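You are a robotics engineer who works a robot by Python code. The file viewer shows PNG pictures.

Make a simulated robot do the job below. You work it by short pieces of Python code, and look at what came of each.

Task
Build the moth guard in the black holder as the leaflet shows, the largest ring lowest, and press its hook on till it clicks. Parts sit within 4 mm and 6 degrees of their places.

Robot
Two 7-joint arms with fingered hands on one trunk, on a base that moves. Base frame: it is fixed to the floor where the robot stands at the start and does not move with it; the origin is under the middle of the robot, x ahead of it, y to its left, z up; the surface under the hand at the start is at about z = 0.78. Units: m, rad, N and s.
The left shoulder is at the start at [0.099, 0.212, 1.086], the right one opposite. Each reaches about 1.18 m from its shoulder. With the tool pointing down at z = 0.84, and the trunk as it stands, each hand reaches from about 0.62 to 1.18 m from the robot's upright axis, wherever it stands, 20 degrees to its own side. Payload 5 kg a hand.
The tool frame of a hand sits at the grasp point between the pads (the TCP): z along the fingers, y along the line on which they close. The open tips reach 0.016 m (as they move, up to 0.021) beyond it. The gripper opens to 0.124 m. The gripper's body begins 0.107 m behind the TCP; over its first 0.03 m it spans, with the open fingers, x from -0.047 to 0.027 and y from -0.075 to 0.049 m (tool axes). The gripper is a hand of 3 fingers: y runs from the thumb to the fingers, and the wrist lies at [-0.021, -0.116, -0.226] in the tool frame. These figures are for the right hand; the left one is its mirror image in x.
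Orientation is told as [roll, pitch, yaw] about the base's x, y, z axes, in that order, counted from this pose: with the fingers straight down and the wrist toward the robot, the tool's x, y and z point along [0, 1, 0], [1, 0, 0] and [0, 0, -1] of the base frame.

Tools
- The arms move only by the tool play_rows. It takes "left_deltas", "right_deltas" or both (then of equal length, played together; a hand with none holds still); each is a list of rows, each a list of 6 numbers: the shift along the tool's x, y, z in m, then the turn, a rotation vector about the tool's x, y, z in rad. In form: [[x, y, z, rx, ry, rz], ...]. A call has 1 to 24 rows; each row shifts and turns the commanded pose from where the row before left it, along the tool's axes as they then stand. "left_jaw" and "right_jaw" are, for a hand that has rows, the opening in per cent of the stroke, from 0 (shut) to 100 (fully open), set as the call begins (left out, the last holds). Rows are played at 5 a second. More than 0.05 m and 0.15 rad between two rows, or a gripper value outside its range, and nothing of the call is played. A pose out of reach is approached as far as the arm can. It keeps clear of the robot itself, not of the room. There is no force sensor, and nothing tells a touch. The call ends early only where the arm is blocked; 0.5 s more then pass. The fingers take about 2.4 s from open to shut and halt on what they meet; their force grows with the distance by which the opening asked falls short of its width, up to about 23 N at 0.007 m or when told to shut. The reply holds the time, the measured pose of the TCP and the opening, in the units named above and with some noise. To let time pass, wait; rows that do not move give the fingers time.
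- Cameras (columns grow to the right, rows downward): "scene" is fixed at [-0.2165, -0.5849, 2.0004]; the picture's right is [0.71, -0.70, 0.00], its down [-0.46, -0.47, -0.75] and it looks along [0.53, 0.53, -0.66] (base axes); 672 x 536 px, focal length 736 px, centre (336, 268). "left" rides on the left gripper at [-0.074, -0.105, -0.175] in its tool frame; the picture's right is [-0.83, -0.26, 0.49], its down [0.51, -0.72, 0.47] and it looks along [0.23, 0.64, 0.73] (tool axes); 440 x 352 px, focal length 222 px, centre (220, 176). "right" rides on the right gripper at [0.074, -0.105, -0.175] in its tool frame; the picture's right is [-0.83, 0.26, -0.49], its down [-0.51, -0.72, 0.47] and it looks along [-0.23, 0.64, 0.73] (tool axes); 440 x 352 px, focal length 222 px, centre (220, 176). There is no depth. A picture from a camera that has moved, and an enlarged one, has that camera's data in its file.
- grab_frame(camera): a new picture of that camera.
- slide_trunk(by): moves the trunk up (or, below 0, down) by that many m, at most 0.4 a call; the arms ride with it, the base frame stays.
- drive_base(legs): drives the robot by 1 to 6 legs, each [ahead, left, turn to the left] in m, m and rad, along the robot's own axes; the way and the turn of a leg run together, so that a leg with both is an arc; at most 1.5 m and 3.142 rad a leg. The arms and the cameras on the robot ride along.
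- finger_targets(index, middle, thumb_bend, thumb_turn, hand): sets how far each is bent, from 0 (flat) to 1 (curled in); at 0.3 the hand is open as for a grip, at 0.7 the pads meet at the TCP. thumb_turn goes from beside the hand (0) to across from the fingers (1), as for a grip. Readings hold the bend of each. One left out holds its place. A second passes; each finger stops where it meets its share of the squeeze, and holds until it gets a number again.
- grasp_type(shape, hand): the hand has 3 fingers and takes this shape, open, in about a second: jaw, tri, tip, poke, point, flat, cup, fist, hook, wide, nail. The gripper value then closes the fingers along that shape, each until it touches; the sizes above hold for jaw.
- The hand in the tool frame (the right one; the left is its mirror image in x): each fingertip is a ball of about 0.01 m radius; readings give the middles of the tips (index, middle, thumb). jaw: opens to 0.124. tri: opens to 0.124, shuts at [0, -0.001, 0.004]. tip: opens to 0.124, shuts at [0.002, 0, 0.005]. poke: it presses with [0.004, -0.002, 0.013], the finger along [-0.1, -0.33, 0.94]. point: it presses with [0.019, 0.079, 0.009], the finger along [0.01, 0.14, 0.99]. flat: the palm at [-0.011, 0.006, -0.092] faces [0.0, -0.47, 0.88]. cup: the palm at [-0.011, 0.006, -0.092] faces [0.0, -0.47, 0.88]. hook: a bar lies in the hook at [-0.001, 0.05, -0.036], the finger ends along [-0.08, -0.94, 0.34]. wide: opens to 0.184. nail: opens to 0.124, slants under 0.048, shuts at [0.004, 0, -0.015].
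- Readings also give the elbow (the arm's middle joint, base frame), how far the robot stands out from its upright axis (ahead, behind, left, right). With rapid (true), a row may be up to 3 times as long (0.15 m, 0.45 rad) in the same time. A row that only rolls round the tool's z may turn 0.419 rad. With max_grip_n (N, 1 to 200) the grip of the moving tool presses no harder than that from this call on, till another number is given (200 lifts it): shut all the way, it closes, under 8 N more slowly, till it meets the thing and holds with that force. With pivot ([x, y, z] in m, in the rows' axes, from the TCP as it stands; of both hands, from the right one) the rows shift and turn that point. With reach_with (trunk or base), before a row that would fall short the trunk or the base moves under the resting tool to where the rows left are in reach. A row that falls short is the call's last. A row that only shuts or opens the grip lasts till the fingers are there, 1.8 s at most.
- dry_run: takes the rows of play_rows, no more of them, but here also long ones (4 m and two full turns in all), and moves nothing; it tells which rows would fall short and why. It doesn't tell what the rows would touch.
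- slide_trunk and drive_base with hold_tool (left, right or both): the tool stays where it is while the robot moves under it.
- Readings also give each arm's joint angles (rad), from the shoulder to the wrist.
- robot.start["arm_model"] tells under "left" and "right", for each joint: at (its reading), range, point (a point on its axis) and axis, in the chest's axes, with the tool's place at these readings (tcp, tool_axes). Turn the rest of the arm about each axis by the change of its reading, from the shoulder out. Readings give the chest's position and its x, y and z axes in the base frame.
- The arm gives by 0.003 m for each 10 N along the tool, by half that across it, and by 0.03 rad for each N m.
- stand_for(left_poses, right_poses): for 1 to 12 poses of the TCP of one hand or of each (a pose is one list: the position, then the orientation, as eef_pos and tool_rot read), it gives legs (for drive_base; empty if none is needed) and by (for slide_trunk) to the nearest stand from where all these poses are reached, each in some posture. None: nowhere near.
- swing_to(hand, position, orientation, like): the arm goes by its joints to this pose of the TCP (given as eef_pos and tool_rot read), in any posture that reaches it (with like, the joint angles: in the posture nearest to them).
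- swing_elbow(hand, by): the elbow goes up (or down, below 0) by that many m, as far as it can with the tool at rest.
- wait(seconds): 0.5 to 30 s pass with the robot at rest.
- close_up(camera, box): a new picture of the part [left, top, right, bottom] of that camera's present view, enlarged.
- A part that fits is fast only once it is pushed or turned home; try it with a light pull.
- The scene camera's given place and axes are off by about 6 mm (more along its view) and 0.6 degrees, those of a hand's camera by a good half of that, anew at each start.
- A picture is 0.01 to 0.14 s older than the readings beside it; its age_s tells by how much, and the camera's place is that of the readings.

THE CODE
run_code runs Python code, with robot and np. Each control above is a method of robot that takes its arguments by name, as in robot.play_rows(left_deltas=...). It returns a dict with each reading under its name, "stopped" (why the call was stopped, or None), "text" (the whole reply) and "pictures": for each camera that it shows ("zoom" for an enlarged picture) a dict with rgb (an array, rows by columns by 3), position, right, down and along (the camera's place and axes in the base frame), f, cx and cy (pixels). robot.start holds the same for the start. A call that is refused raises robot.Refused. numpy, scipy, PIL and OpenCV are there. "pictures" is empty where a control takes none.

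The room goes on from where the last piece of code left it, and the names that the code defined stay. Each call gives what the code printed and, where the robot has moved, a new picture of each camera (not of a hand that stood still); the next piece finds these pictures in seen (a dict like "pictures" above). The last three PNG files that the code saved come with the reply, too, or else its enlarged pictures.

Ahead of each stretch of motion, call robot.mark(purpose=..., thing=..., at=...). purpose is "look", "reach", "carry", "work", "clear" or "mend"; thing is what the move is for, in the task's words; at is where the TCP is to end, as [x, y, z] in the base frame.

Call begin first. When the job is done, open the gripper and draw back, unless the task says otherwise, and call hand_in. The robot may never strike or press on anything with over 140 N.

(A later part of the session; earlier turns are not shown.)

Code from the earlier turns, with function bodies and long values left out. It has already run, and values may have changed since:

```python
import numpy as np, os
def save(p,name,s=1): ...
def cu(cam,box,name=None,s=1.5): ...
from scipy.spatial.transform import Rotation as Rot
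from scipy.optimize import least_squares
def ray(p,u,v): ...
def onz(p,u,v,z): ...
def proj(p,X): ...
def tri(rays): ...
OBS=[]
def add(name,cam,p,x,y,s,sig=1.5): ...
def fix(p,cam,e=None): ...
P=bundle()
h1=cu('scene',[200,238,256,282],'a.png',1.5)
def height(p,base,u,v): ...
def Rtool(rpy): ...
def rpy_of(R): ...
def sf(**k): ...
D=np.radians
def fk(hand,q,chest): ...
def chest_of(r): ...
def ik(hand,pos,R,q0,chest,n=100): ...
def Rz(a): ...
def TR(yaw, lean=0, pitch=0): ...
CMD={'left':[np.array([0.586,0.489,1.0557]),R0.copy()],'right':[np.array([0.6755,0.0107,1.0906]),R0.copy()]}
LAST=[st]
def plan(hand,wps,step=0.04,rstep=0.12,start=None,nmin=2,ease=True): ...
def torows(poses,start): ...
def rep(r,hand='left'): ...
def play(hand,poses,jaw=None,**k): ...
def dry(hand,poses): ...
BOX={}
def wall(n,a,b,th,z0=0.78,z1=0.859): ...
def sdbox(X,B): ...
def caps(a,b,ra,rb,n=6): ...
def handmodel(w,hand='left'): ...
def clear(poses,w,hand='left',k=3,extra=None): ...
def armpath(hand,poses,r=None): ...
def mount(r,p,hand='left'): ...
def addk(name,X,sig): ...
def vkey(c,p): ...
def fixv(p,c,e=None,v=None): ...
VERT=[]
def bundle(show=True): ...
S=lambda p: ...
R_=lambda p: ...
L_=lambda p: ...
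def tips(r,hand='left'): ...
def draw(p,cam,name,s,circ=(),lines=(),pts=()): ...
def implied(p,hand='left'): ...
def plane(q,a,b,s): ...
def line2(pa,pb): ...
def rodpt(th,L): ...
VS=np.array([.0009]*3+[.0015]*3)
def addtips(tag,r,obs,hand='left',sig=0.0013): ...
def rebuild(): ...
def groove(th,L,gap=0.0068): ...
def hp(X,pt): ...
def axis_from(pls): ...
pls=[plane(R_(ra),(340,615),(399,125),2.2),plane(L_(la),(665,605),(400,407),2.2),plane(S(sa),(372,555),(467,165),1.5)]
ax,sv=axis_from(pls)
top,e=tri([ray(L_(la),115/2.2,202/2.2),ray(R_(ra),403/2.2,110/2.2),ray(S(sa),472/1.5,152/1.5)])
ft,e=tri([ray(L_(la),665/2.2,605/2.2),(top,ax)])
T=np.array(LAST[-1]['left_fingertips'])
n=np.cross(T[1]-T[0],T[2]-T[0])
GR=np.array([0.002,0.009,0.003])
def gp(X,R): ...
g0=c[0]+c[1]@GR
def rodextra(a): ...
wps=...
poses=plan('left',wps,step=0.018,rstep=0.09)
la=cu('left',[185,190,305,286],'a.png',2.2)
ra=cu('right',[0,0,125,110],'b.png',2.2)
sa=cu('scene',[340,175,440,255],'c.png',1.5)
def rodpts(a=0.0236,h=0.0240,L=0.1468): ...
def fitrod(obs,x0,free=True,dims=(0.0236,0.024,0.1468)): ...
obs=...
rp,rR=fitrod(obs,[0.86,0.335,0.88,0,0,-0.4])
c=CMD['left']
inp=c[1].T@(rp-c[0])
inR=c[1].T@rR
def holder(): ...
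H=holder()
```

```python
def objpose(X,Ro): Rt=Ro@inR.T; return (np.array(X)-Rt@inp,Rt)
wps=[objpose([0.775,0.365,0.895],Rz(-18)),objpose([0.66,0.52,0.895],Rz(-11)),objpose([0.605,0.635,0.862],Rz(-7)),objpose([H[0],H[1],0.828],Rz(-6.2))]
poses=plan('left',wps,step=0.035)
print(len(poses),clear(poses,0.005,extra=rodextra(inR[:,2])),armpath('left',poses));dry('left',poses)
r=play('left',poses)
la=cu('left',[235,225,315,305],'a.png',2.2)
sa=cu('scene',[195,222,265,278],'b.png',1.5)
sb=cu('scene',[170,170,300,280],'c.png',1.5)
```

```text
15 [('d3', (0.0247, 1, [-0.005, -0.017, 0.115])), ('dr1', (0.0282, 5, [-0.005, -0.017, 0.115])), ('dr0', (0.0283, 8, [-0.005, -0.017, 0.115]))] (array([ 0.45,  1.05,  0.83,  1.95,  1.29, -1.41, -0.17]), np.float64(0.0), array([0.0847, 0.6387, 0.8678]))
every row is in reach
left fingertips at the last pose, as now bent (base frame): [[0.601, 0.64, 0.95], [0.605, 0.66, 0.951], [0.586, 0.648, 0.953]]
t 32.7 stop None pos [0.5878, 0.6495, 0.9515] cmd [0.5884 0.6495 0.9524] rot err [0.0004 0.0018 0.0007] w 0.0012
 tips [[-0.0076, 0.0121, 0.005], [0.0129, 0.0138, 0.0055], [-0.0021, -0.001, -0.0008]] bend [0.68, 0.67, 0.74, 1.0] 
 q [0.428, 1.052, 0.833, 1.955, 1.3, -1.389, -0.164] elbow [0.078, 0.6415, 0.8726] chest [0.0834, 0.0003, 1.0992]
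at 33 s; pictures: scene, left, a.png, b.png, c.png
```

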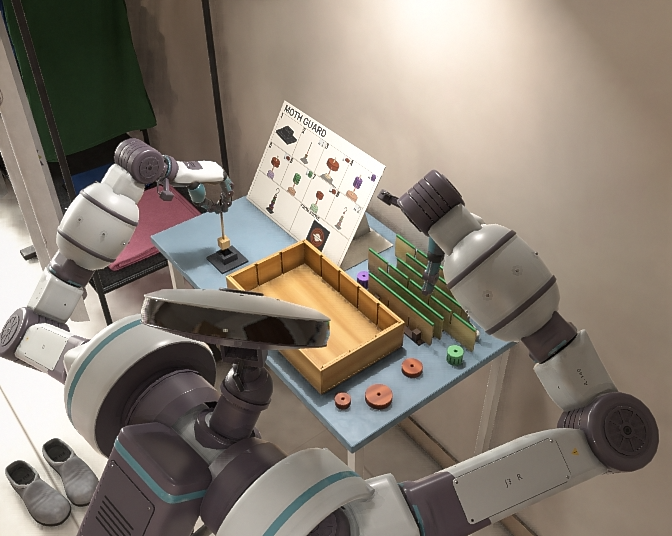

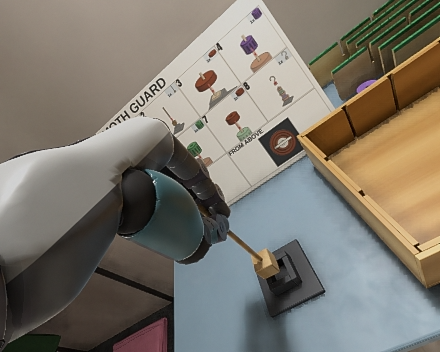

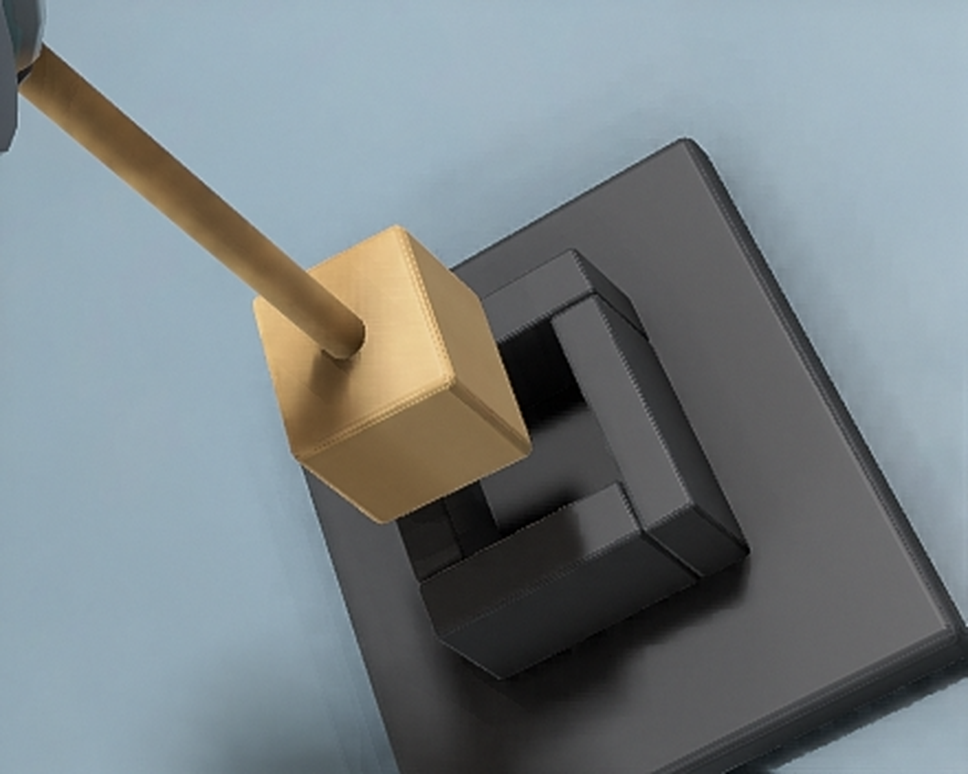

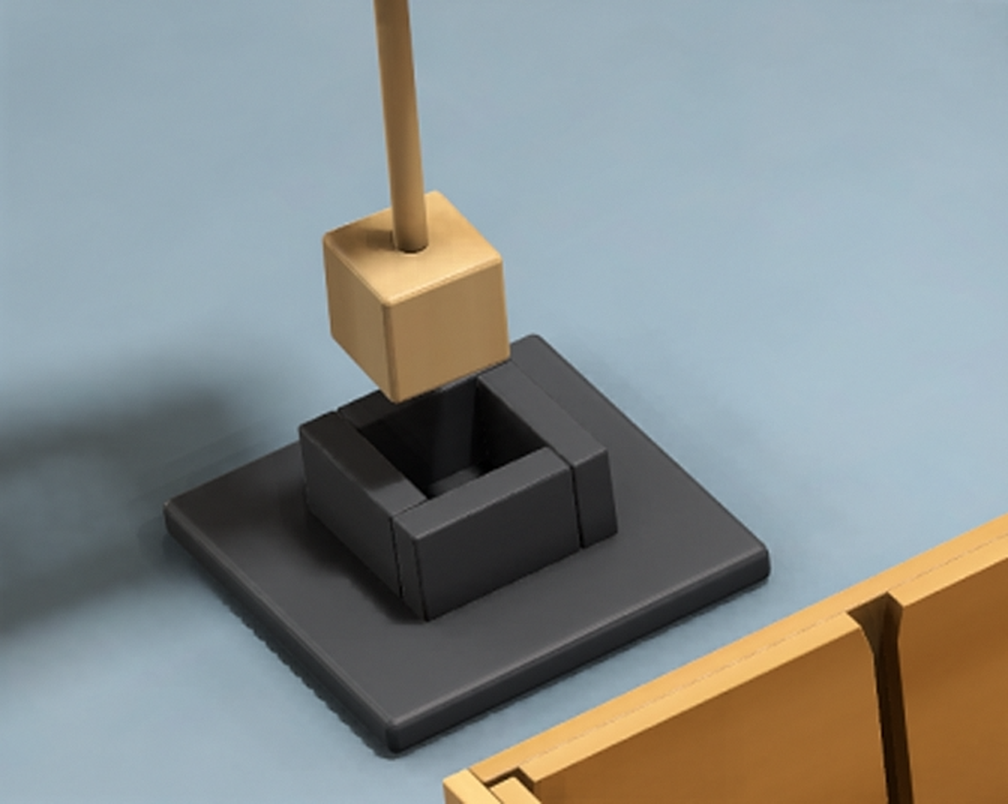

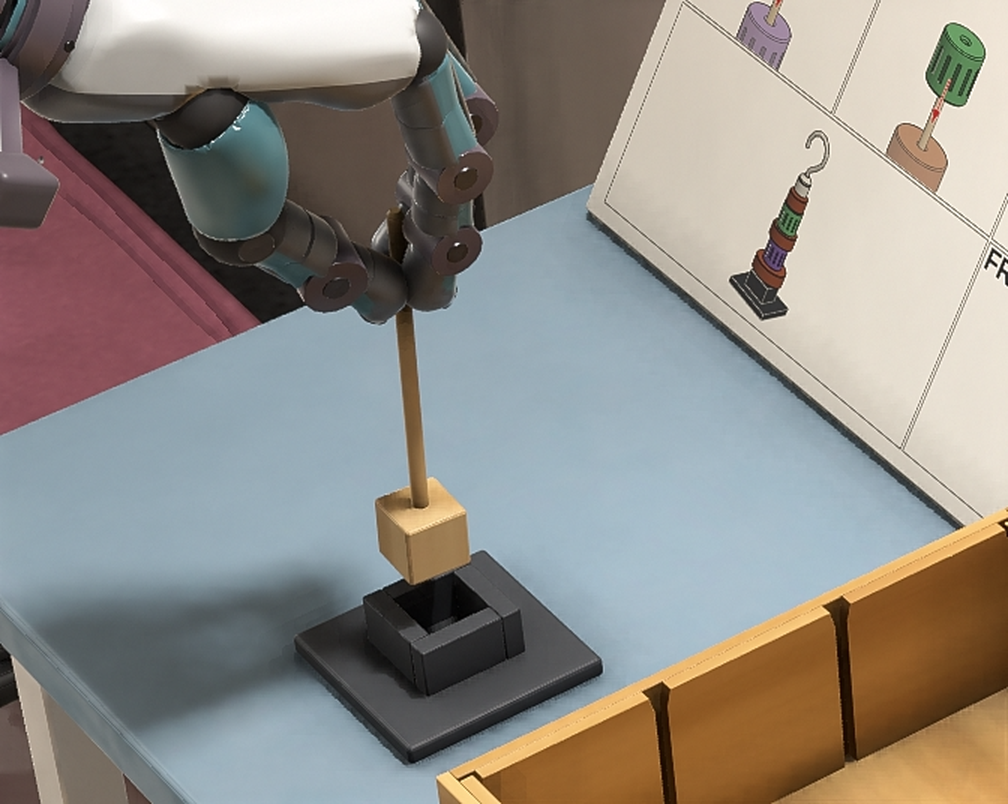

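```python
def holdpts(o=0.0396,i=0.0244,h=0.0195):
    d={}
    for n,(sx,sy) in dict(FL=(1,1),FR=(1,-1),NR=(-1,-1),NL=(-1,1)).items():
        d['o'+n]=np.array([sx*o/2,sy*o/2,0]);d['i'+n]=np.array([sx*i/2,sy*i/2,0]);d['b'+n]=np.array([sx*o/2,sy*o/2,-h])
    return d
def fitholder(obs,x0):
    def res(x):
        M=holdpts(*x[4:7]);R=Rz(x[3]);r=[]
        for i,(p,cam,s,d) in enumerate(obs):
            v=x[7+6*i:13+6*i]; q=fixv(p,cam,None,v)
            for n,uv in d.items(): r.append((proj(q,x[:3]+R@M[n])*s-uv)/1.5)
            r.append(v/VS)
        return np.concatenate(r)
    s=least_squares(res,np.r_[x0,0.0396,0.0244,0.0195,np.zeros(6*len(obs))],x_scale=np.r_[[.001]*3,1,[.001]*(3+6*len(obs))])
    print('holder rms',np.sqrt(np.mean(s.fun**2)),s.x[:7],s.x[7:])
    return s.x[:4],[fixv(p,cam,None,s.x[7+6*i:13+6*i]) for i,(p,cam,_,_) in enumerate(obs)]
hs=dict(oNL=(299,427),oNR=(416,536),oFR=(607,447),iNL=(361,428),iFL=(477,376),iFR=(546,447),iNR=(427,499),bNR=(427,621),bFR=(618,531),bNL=(308,506))
hl=dict(oFR=(572,248),oNR=(692,503),oNL=(438,640),iFR=(551,318),iNR=(621,483),iNL=(464,560),bNR=(750,553),bNL=(499,681))
hx,(qs,ql)=fitholder([(sa,'scene',1.5,hs),(la,'left',2.2,hl)],np.r_[H,-6.2])
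def fitrod2(obs,x0,dims=(0.0228,0.0228,0.1466)):
    def res(x):
        M=rodpts(*x[6:9]);R=Rot.from_rotvec(x[3:6]).as_matrix();r=[]
        for q,s,d in obs:
            for n,uv in d.items():
                if n=='axis':
                    a,b=proj(q,x[:3]+R@M['root'])*s,proj(q,x[:3]+R@M['top'])*s;t=(b-a)/np.linalg.norm(b-a);r.append([(uv[0]-a[0])*t[1]-(uv[1]-a[1])*t[0]])
                else: r.append(proj(q,x[:3]+R@M[n])*s-uv)
        r.append((x[6:9]-dims)/0.0005)
        return np.concatenate(r)
    s=least_squares(res,np.r_[x0,dims],x_scale=np.r_[[.001]*3,[.01]*3,[.001]*3])
    R=Rot.from_rotvec(s.x[3:6]).as_matrix();sd=np.sqrt(np.diag(np.linalg.inv(s.jac.T@s.jac)))*1.5
    print('rod rms',np.sqrt(np.mean(s.fun**2)),'pos',s.x[:3],sd[:3],'dims',s.x[6:9],'ypr',Rot.from_matrix(R).as_euler('ZYX',degrees=True),np.degrees(sd[3:6]))
    return s.x[:3],R
rp,rR=fitrod2([(qs,1.5,dict(tNL=(323,236),tFL=(437,190),tFR=(503,258),tNR=(387,305),bNL=(331,340),bNR=(396,403),bFR=(511,356))),(S(sb),1.5,dict(top=(394,212))),
 (ql,2.2,dict(tFL=(251,302),tFR=(399,224),tNR=(452,378),tNL=(296,458),bNR=(532,453),bNL=(382,524),axis=(35,70)))],[H[0],H[1],0.828,0,0,-0.1])
c=CMD['left']; inp=c[1].T@(rp-c[0]); inR=c[1].T@rR; print(inp,inR[:,2],'offset',rp-hx[:3])
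```

```text
holder rms 1.052856671509674 [ 0.598   0.6509  0.8074 -6.4794  0.04    0.0248  0.019 ] [-0.     -0.      0.     -0.     -0.     -0.      0.0013 -0.001  -0.0003 -0.0005 -0.0007 -0.0005]
rod rms 1.3793030283466916 pos [0.596  0.6539 0.8275] [0.0002 0.0001 0.0002] dims [0.023  0.023  0.1468] ypr [-7.9203  1.5155  1.3226] [0.1817 0.24   0.2618]
[-0.0024 -0.022   0.1233] [ 0.0392  0.2553 -0.9661] offset [-0.002   0.003   0.0201]
at 33 s; pictures: none, as the robot has not moved
```

```python
drift=np.array([-0.0008,0.0006,0])
tg=np.r_[hx[:2],hx[2]+0.0035]-drift
poses=plan('left',[objpose(tg+[0,0,0.006],Rz(hx[3])),objpose(tg,Rz(hx[3]))],step=0.008,rstep=0.03,ease=False)
print(len(poses))
r=play('left',poses)
la=cu('left',[225,225,325,305],'a.png',2.2)
sa=cu('scene',[195,222,265,278],'b.png',1.5)
sb=cu('scene',[170,170,300,280],'c.png',1.5)
```

```text
3
t 33.7 stop None pos [0.5883, 0.6492, 0.9365] cmd [0.5883 0.649  0.9357] rot err [-0.0048  0.001  -0.0023] w 0.0012
 tips [[-0.0076, 0.0121, 0.005], [0.0129, 0.0138, 0.0055], [-0.0021, -0.001, -0.0008]] bend [0.68, 0.67, 0.74, 1.0] 
 q [0.421, 1.007, 0.834, 1.969, 1.274, -1.358, -0.15] elbow [0.0734, 0.6287, 0.853] chest [0.0834, 0.0003, 1.0992]
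at 34 s; pictures: scene, left, a.png, b.png, c.png
```

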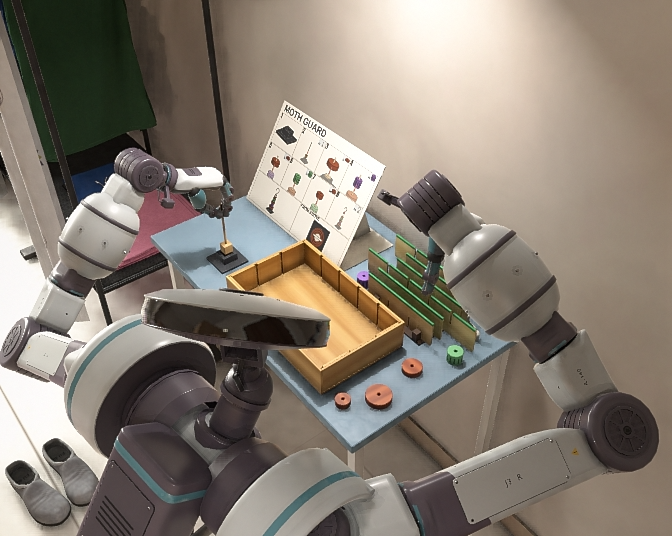

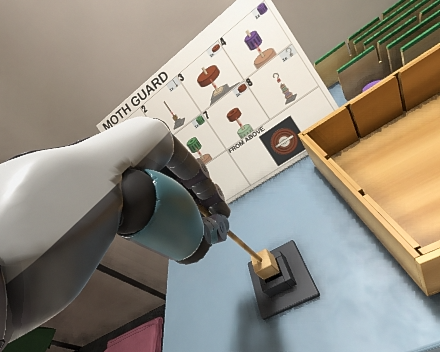

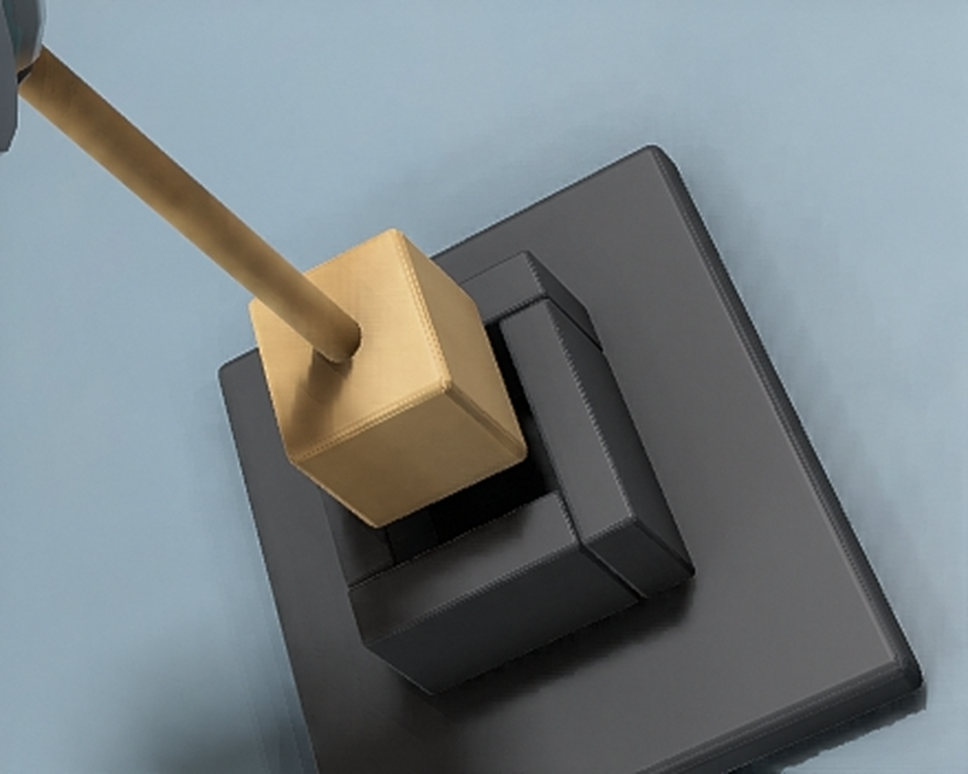

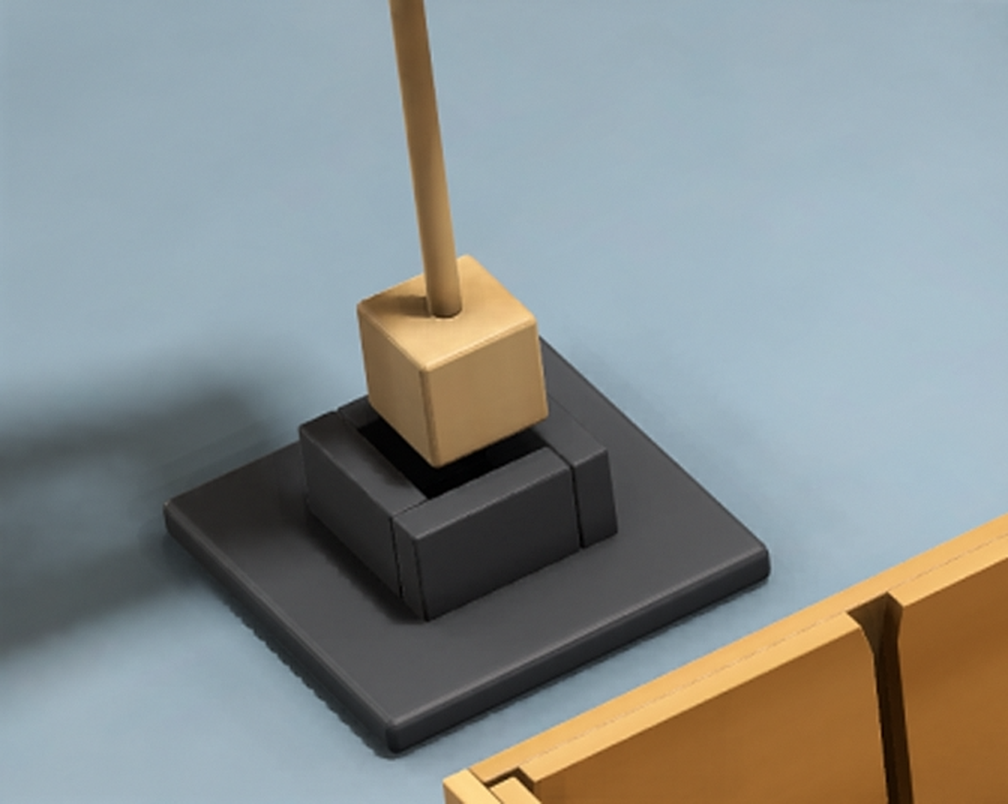

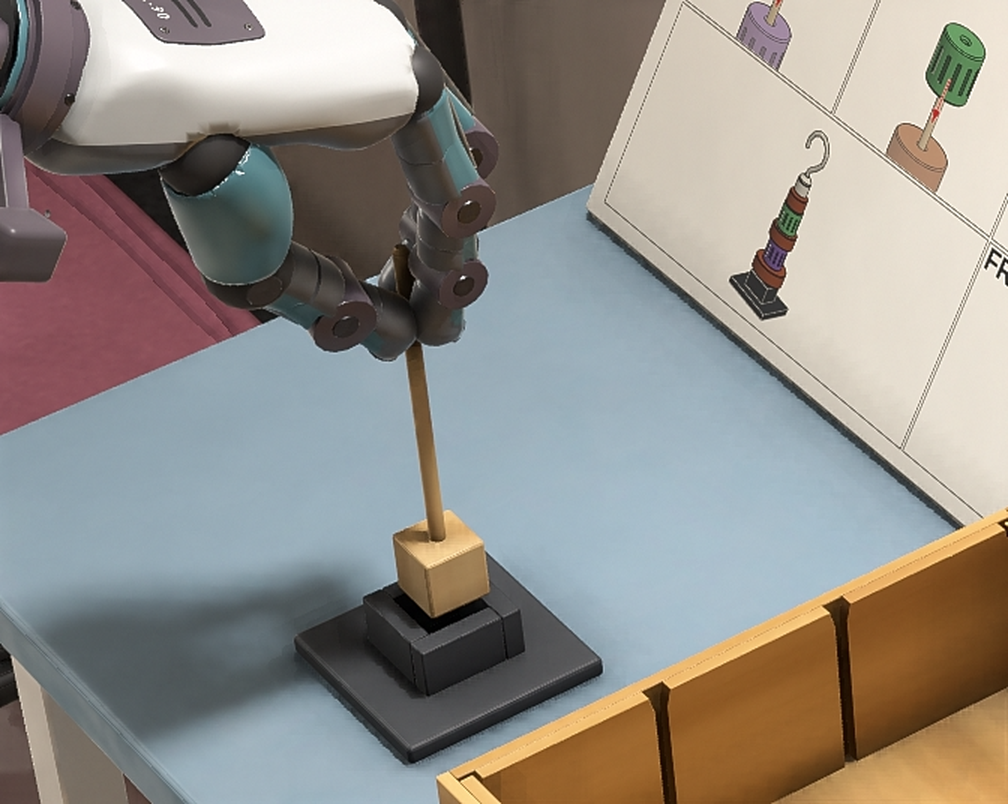

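```python
hl=dict(oFR=(526,251),oNR=(636,517),oNL=(365,649),iFR=(499,321),iNR=(557,490),iNL=(393,565),bNR=(694,574),bNL=(431,696))
hx2,(qs,ql)=fitholder([(sa,'scene',1.5,hs),(la,'left',2.2,hl)],hx)
rp,rR=fitrod2([(qs,1.5,dict(tNL=(357,303),tFL=(468,254),tFR=(538,319),tNR=(426,370),bNL=(368,404),bNR=(436,468),bFR=(548,417))),(S(sb),1.5,dict(top=(402,247))),
 (ql,2.2,dict(tFL=(248,302),tFR=(396,227),tNR=(446,384),tNL=(290,461),bNR=(527,458),bNL=(375,528),axis=(35,70)))],[H[0],H[1],0.811,0,0,-0.1])
c=CMD['left']; inp=c[1].T@(rp-c[0]); inR=c[1].T@rR; print(inp,inR[:,2],'offset',rp-hx2[:3])
```

```text
holder rms 1.0004378903039797 [ 0.5976  0.6504  0.808  -6.3805  0.04    0.0245  0.0191] [-0.      0.     -0.      0.      0.     -0.      0.0009 -0.0007 -0.0002 -0.0001 -0.0005 -0.0006]
rod rms 0.9097259272431463 pos [0.5997 0.6504 0.8128] [0.0002 0.0001 0.0002] dims [0.0231 0.0227 0.1467] ypr [-6.9111  0.2905  0.1184] [0.1847 0.2399 0.262 ]
[-0.0021 -0.0206  0.1216] [ 0.0371  0.2602 -0.9648] offset [0.0022 0.0001 0.0049]
at 34 s; pictures: none, as the robot has not moved
```

```python
c=CMD['left']; Rn=Rz(0.4)@c[1]; p0=rp-Rn@inp
poses=[(p0+[-0.0020,-0.0004,-0.001],Rn),(p0+[-0.0019,-0.0005,-0.003],Rn),(p0+[-0.0018,-0.0005,-0.006],Rn),(p0+[-0.0017,-0.0006,-0.010],Rn)]
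r=play('left',poses)
la=cu('left',[225,225,325,305],'a.png',2.2)
sa=cu('scene',[195,222,265,278],'b.png',1.5)
```

```text
t 34.8 stop None pos [0.5859, 0.6488, 0.9259] cmd [0.5866 0.6483 0.9257] rot err [-0.005   0.0002  0.0045] w 0.0012
 tips [[-0.0076, 0.0121, 0.005], [0.0129, 0.0138, 0.0055], [-0.0021, -0.001, -0.0008]] bend [0.68, 0.67, 0.74, 1.0] 
 q [0.412, 0.99, 0.834, 1.972, 1.265, -1.351, -0.162] elbow [0.0716, 0.6276, 0.8447] chest [0.0835, 0.0003, 1.0992]
at 35 s; pictures: scene, left, a.png, b.png
```

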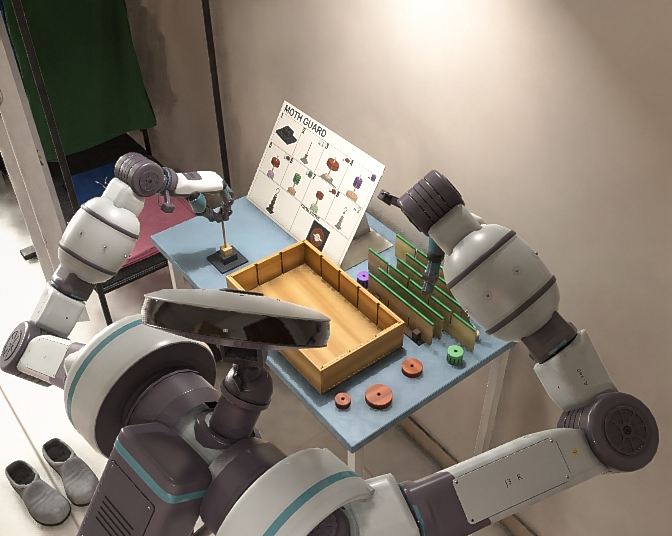

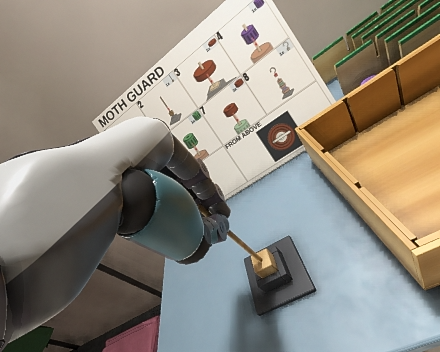

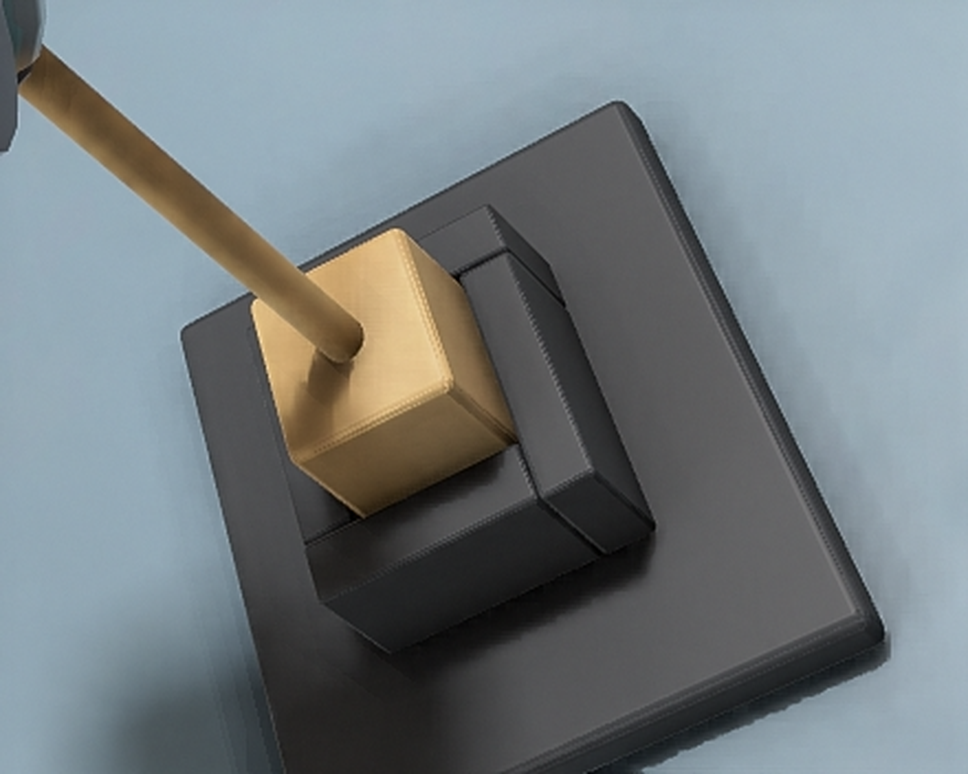

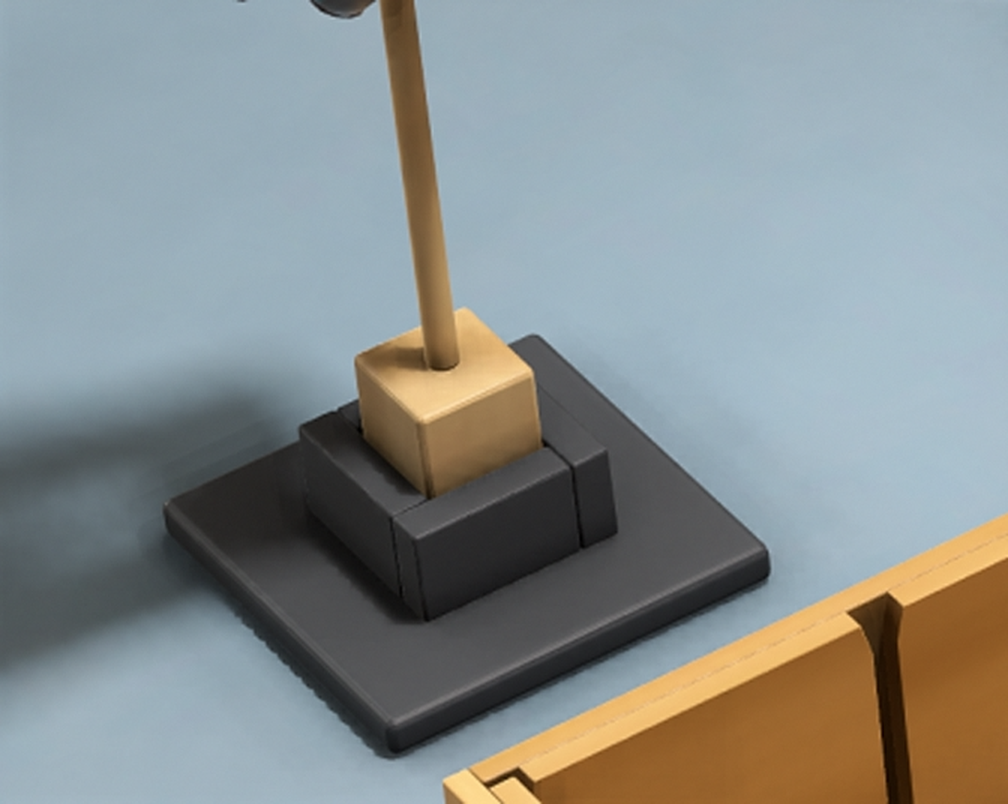

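```python
c=CMD['left']
r=play('left',[(c[0]+[0.0001,0,-d],c[1]) for d in (0.004,0.009,0.013,0.016)])
la=cu('left',[215,215,315,295],'a.png',2.2)
sa=cu('scene',[195,222,265,278],'b.png',1.5)
```

```text
t 35.9 stop None pos [0.5889, 0.6478, 0.9096] cmd [0.5867 0.6483 0.9097] rot err [-0.006   0.0005  0.0035] w 0.0007
 tips [[-0.0076, 0.0121, 0.005], [0.0129, 0.0138, 0.0055], [-0.0021, -0.001, -0.0008]] bend [0.69, 0.67, 0.74, 1.0] 
 q [0.401, 0.967, 0.826, 1.974, 1.251, -1.333, -0.176] elbow [0.066, 0.6201, 0.8374] chest [0.0833, -0.0, 1.0992]
at 36 s; pictures: scene, left, a.png, b.png
```

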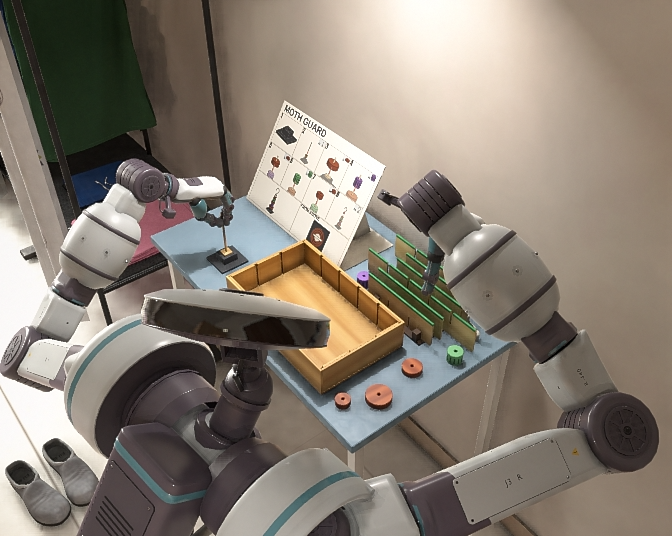

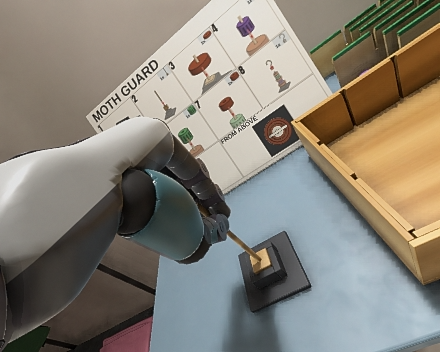

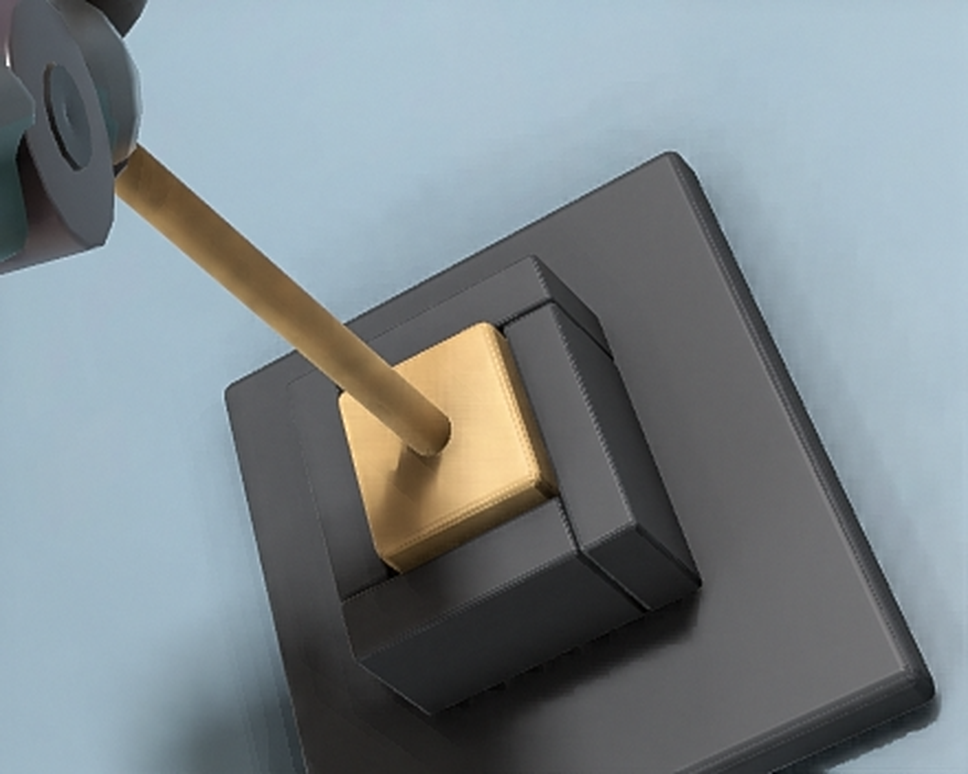

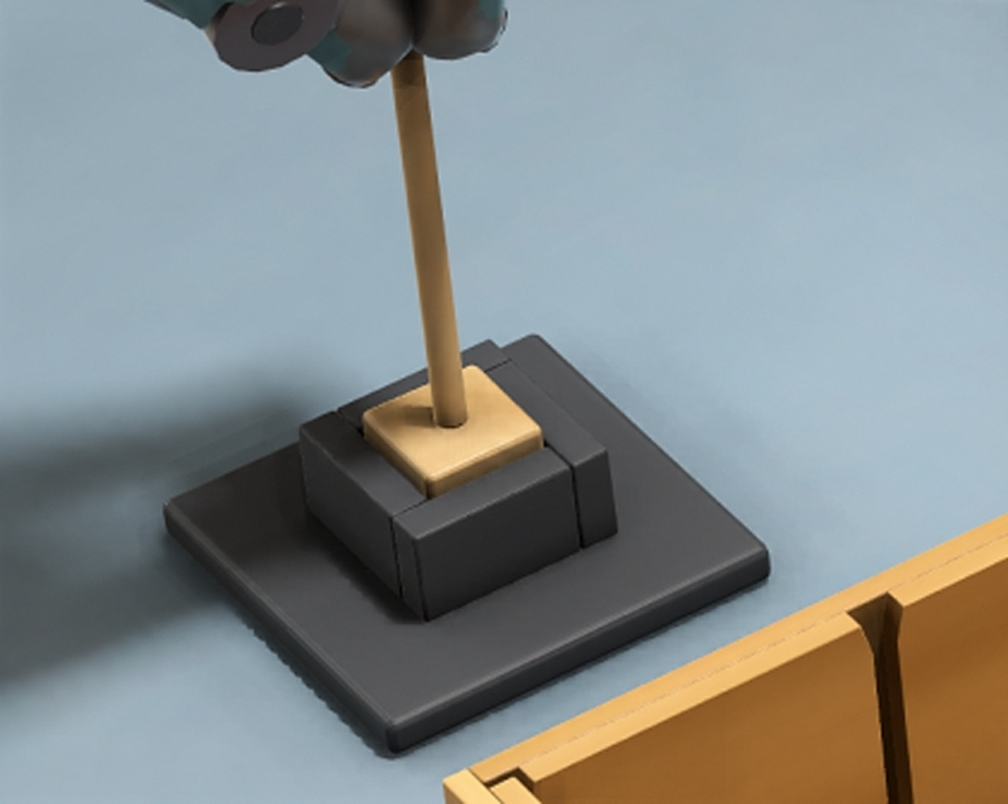

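```python
robot.mark(purpose='clear',thing='rod with the square foot',at=[0.585,0.62,0.99])
c=CMD['left']
poses=[tuple(c),(c[0]+[0.001,0,0.001],c[1])]+plan('left',[(c[0]+[0.004,0,0.045],TR(-8,2,-9)),(np.array([0.585,0.62,0.99]),TR(-12,0,0))],step=0.025,start=(c[0]+[0.001,0,0.001],c[1]))
r=play('left',poses,jaw=62)
la=cu('left',[170,210,300,330],'a.png',2.2)
sa=cu('scene',[180,190,280,280],'b.png',1.5)
pL=[o[2] for o in OBS if o[0]=='L1i' and o[1]=='left'][0];pR=[o[2] for o in OBS if o[0]=='L1i' and o[1]=='right'][0]
tp,tR=np.array([0.9243,0.3214,0.9413]),TR(-22.5,7)
for n,a,b in [('DIP',(371,153),(719,263)),('PIP',(283,32),(773,176)),('tIP',(428,593),(373,229)),('tMCP',(312,575),(357,95))]:
    X,e=tri([ray(L_(pL),a[0]/2.2,a[1]/2.2),ray(R_(pR),b[0]/2.2,b[1]/2.2)]);print(n,tR.T@(X-tp),e)
M=handmodel(0.040);print(M[[5,11,14,35,41,45]])
```

```text
t 39.7 stop None pos [0.5862, 0.6209, 0.9904] cmd [0.585 0.62  0.99 ] rot err [-0.001   0.001  -0.0024] w 0.076
 tips [[-0.0124, 0.0477, 0.0051], [0.0125, 0.0478, 0.0061], [-0.0005, -0.0491, 0.0044]] bend [0.45, 0.45, 0.46, 1.0] 
 q [0.471, 1.285, 0.717, 1.873, 1.473, -1.524, -0.066] elbow [0.1081, 0.6773, 0.971] chest [0.0834, 0.0003, 1.0992]
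DIP [-0.0225  0.0395 -0.0102] [0.0001, 0.0001]
PIP [-0.0252  0.046  -0.0419] [0.0, 0.0]
tIP [-0.0104 -0.0431 -0.0185] [0.0003, 0.0003]
tMCP [-0.0153 -0.0515 -0.0607] [0.0002, 0.0002]
[[-0.011   0.0389 -0.0397  0.013 ]
 [-0.0085  0.0356 -0.0059  0.0115]
 [-0.0085  0.0294  0.0089  0.0105]
 [ 0.     -0.0318 -0.0574  0.017 ]
 [ 0.     -0.0302 -0.0154  0.014 ]
 [ 0.     -0.03    0.0112  0.011 ]]
at 40 s; pictures: scene, left, a.png, b.png
```

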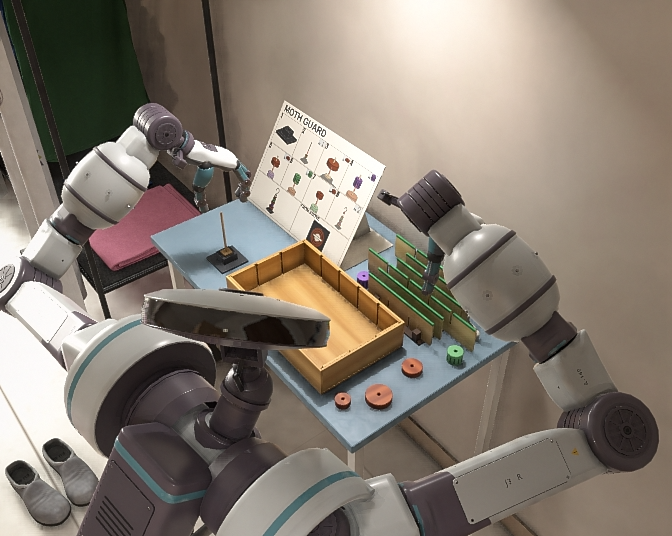

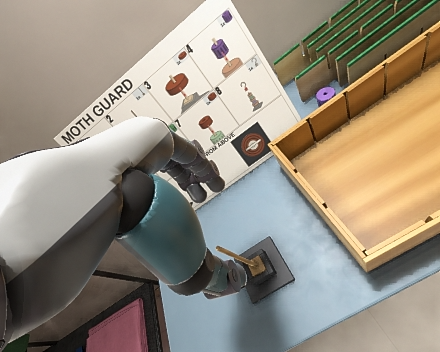

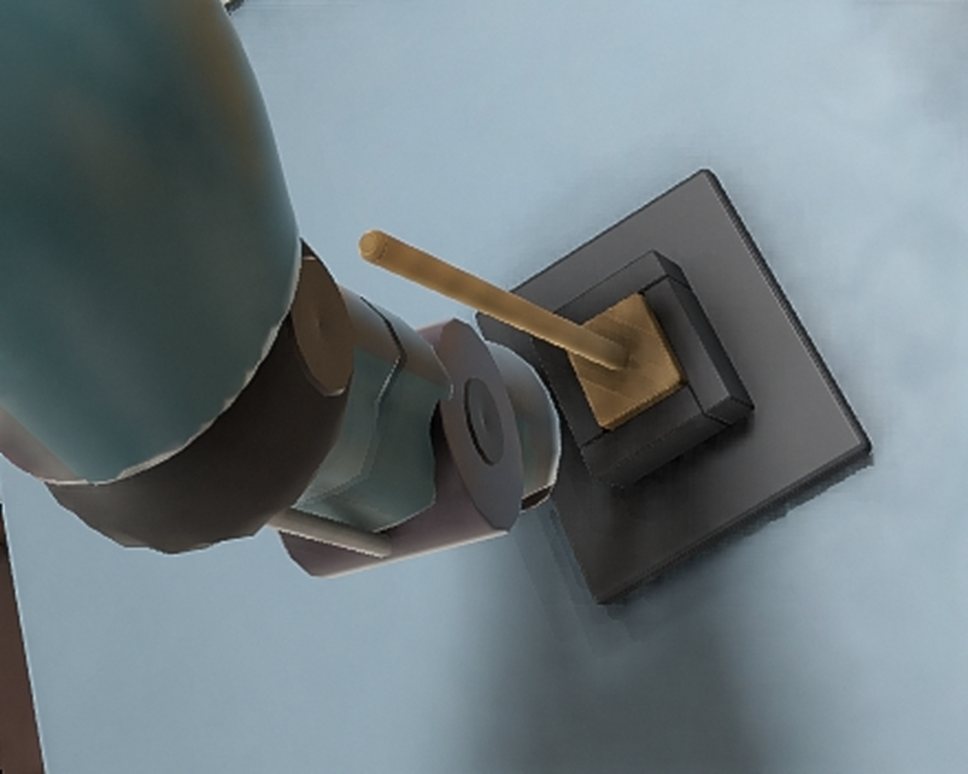

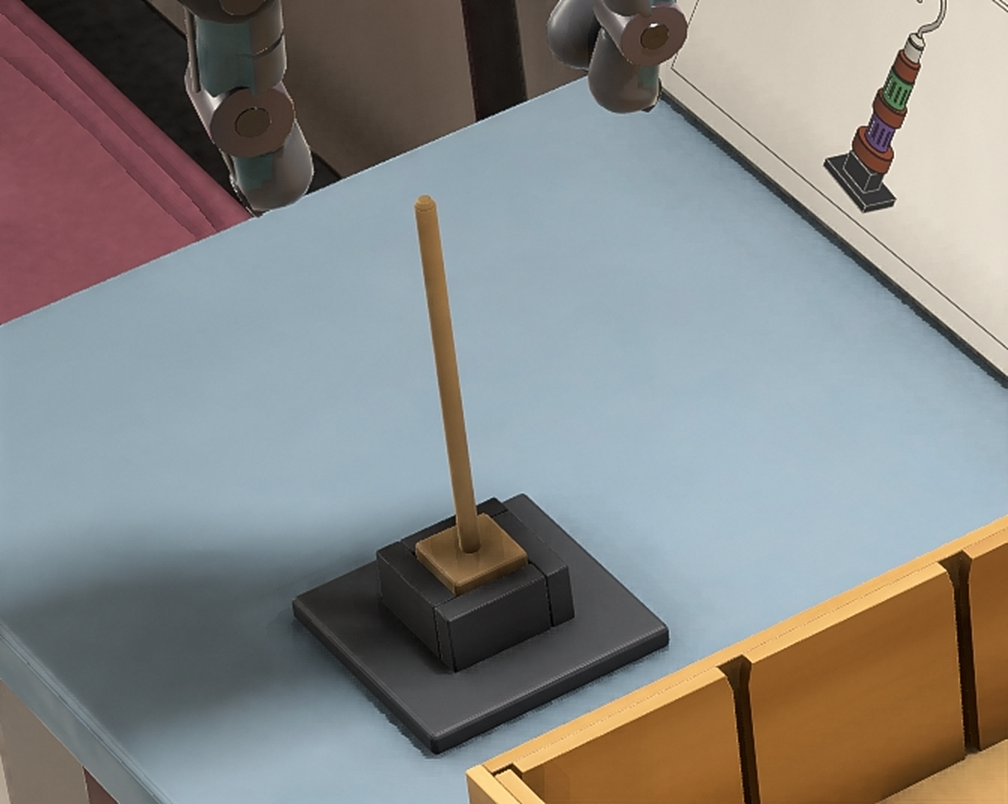

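```python
add('tip','left',la,369,245,2.2);add('tip','scene',sa,425,200,1.5)
for n,a,b in [('hoFR',(655,250),(568,560)),('hoNR',(731,392),(448,615)),('hbNR',(754,408),(454,671))]:
    add(n,'left',la,*a,2.2,2.5);add(n,'scene',sa,*b,1.5,2)
add('root','left',la,620,354,2.2,2.5);add('root','scene',sa,469,546,1.5,2)
addtips('L2',LAST[-1],{'i':[('scene',sa,622,78,1.5,4)],'t':[('scene',sa,277,175,1.5,5)]})
VERT.append(('tip','root'))
bundle(show=['tip','root','purple','green','large','med','d3l','d2l','d1l','d3r','d1r']);rebuild()
def handmodel(w,hand='left',hf=None,ht=None,shape='tri'):
    hf=w/2+0.0095 if hf is None else hf; ht=w/2+0.0105 if ht is None else ht; Sx=[]
    s=(hf-0.0295)/(0.0716-0.0295);L=lambda a,b:np.array(a)+s*(np.array(b)-a)
    pip,dip,tip=L((0.046,-0.042),(0.0597,-0.0427)),L((0.0395,-0.010),(0.0709,-0.0108)),np.array([hf,0.005])
    for x0,x1 in ([(-0.012,-0.012),(0.016,0.012)] if shape=='tri' else [(-0.007,-0.001)]):
        Sx+=caps([x0,0.038,-0.088],[x0,*pip],.014,.012)+caps([x0,*pip],[x1,*dip],.012,.0105)+caps([x1,*dip],[x1,*tip],.0105,.0098,3)
    if shape!='tri': Sx+=caps([0.017,0.038,-0.088],[0.016,0.032,-0.042],.014,.012)+caps([0.016,0.032,-0.042],[0.014,0,-0.04],.012,.011)
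    s=(ht-0.0307)/(0.072-0.0307)
    mc,ip,tip=L((-0.0515,-0.0607),(-0.0502,-0.0617)),L((-0.043,-0.0185),(-0.0627,-0.0218)),np.array([-ht,0.003])
    Sx+=caps([0,-0.03,-0.111],[0,*mc],.023,.017)+caps([0,*mc],[0,*ip],.0145,.0135)+caps([0,*ip],[0,*tip],.0135,.0105,4)
    for x in (-0.008,0.022): Sx+=caps([x,0.033,-0.097],[x,-0.055,-0.145],.02,.025)
    Sx+=caps([0.02,-0.075,-0.165],[0.021,-0.116,-0.226],.05,.07)
    Sx+=caps([-0.074,-0.105,-0.175],[-0.06,-0.12,-0.2],.025,.02,3)
    Sx=np.array(Sx)
    if hand=='right': Sx[:,0]*=-1
    return Sx
def search(ctr,ztip,rad,shape='tri',gap=0.003,pitches=(-12,-6,0,6,12),leans=(-15,-8,0,8,15),hand='left'):
    out=[]
    for yaw in range(-180,180,5):
        best=None
        for pt in pitches:
            for ln in leans:
                R=TR(yaw,ln,pt);cp=np.cos(D(pt))
                hf=(np.sqrt((rad+0.0098+gap)**2-0.012**2) if shape=='tri' else rad+0.0098+gap)/cp;ht=(rad+0.0105+gap)/cp
                M=handmodel(0,hand,hf,ht,shape);p=np.r_[ctr[:2],ztip]-R@[0,0,0.004]
                X=np.concatenate([M[:,:3]@R.T+p+[0,0,dz] for dz in (0,0.02,0.04)]);rr=np.tile(M[:,3],3)
                d=min((float((sdbox(X,B)-rr).min()),n) for n,B in BOX.items())
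                if best is None or d[0]>best[0]: best=(d[0],d[1],yaw,pt,ln)
        out.append(best)
    return out
for shape in ('tri','tip'):
    o=search(P['purple'],0.802,0.018,shape)
    print(shape,[(round(b[0]*1000,1),)+b[1:] for b in sorted(o,reverse=True)[:10]])
o=search(P['green'],0.802,0.018,pitches=(0,),leans=(0,))
print('green',[(b[2],round(b[0]*1000),b[1]) for b in o if b[0]>0])
```

```text
rms 0.5552680111245913 max 2.3881552690224908 {'scene': array([ 0.0015, -0.0001, -0.0109,  0.0103, -0.0055,  0.0006]), 'right': array([-0.0046,  0.0015,  0.0017,  0.0019, -0.0029, -0.0063]), 'left': array([ 0.0006, -0.002 , -0.0047,  0.    , -0.    ,  0.0031])}
d1l [0.7583 0.3006 0.8563] [0.0009 0.0006 0.0012]
d1r [0.7338 0.0814 0.8562] [0.0009 0.0007 0.0012]
d2l [0.7881 0.2972 0.8564] [0.0009 0.0006 0.0012]
d3l [0.8261 0.3636 0.8562] [0.001  0.0007 0.0012]
d3r [0.7853 0.0051 0.8564] [0.001  0.0008 0.0013]
green [0.7429 0.0214 0.8101] [0.001  0.0007 0.0013]
large [0.5423 0.0645 0.7959] [0.0009 0.0008 0.0014]
med [0.6524 0.0676 0.7959] [0.0009 0.0007 0.0014]
purple [0.7813 0.3378 0.8101] [0.0009 0.0006 0.0013]
root [0.5981 0.6523 0.8106] [0.0014 0.0016 0.0021]
tip [0.598  0.6524 0.9337] [0.0014 0.0016 0.0017]
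tri [(0.3, 'dr1', 125, 12, 0), (-0.9, 'd3', 115, 12, 8), (-1.1, 'd2', -80, -12, 0), (-1.2, 'd2', 120, 12, 0), (-1.4, 'd3', 45, 0, -15), (-1.6, 'd1', -75, -12, 8), (-1.6, 'd2', -85, -12, 0), (-2.0, 'd2', 80, 0, 0), (-2.2, 'dr1', 130, 12, 0), (-2.3, 'leaflet', 50, 6, -15)]
tip [(2.1, 'd1', 45, 6, -15), (0.6, 'd3', 125, 12, 0), (-0.9, 'd3', 115, 12, 8), (-0.9, 'd3', 40, 6, -15), (-1.1, 'd3', 130, 6, -8), (-1.2, 'd2', 120, 12, 0), (-1.5, 'd1', 50, 6, -15), (-1.7, 'dr1', -50, -12, 0), (-2.0, 'd1', -140, 6, 15), (-2.0, 'd2', 80, 0, 0)]
green [(-125, 2, 'd2'), (-95, 0, 'd1'), (-65, 3, 'd1'), (-60, 2, 'd3'), (60, 1, 'd3'), (65, 4, 'd3'), (70, 2, 'd1'), (75, 0, 'd1'), (80, 0, 'd1'), (85, 1, 'd2'), (90, 1, 'd2'), (95, 3, 'd2'), (100, 5, 'd1'), (105, 2, 'd1'), (110, 1, 'd1'), (115, 1, 'd1'), (120, 3, 'd1'), (125, 5, 'd1'), (130, 8, 'd3'), (135, 4, 'd3'), (140, 0, 'd3')]
at 40 s; pictures: none, as the robot has not moved
```

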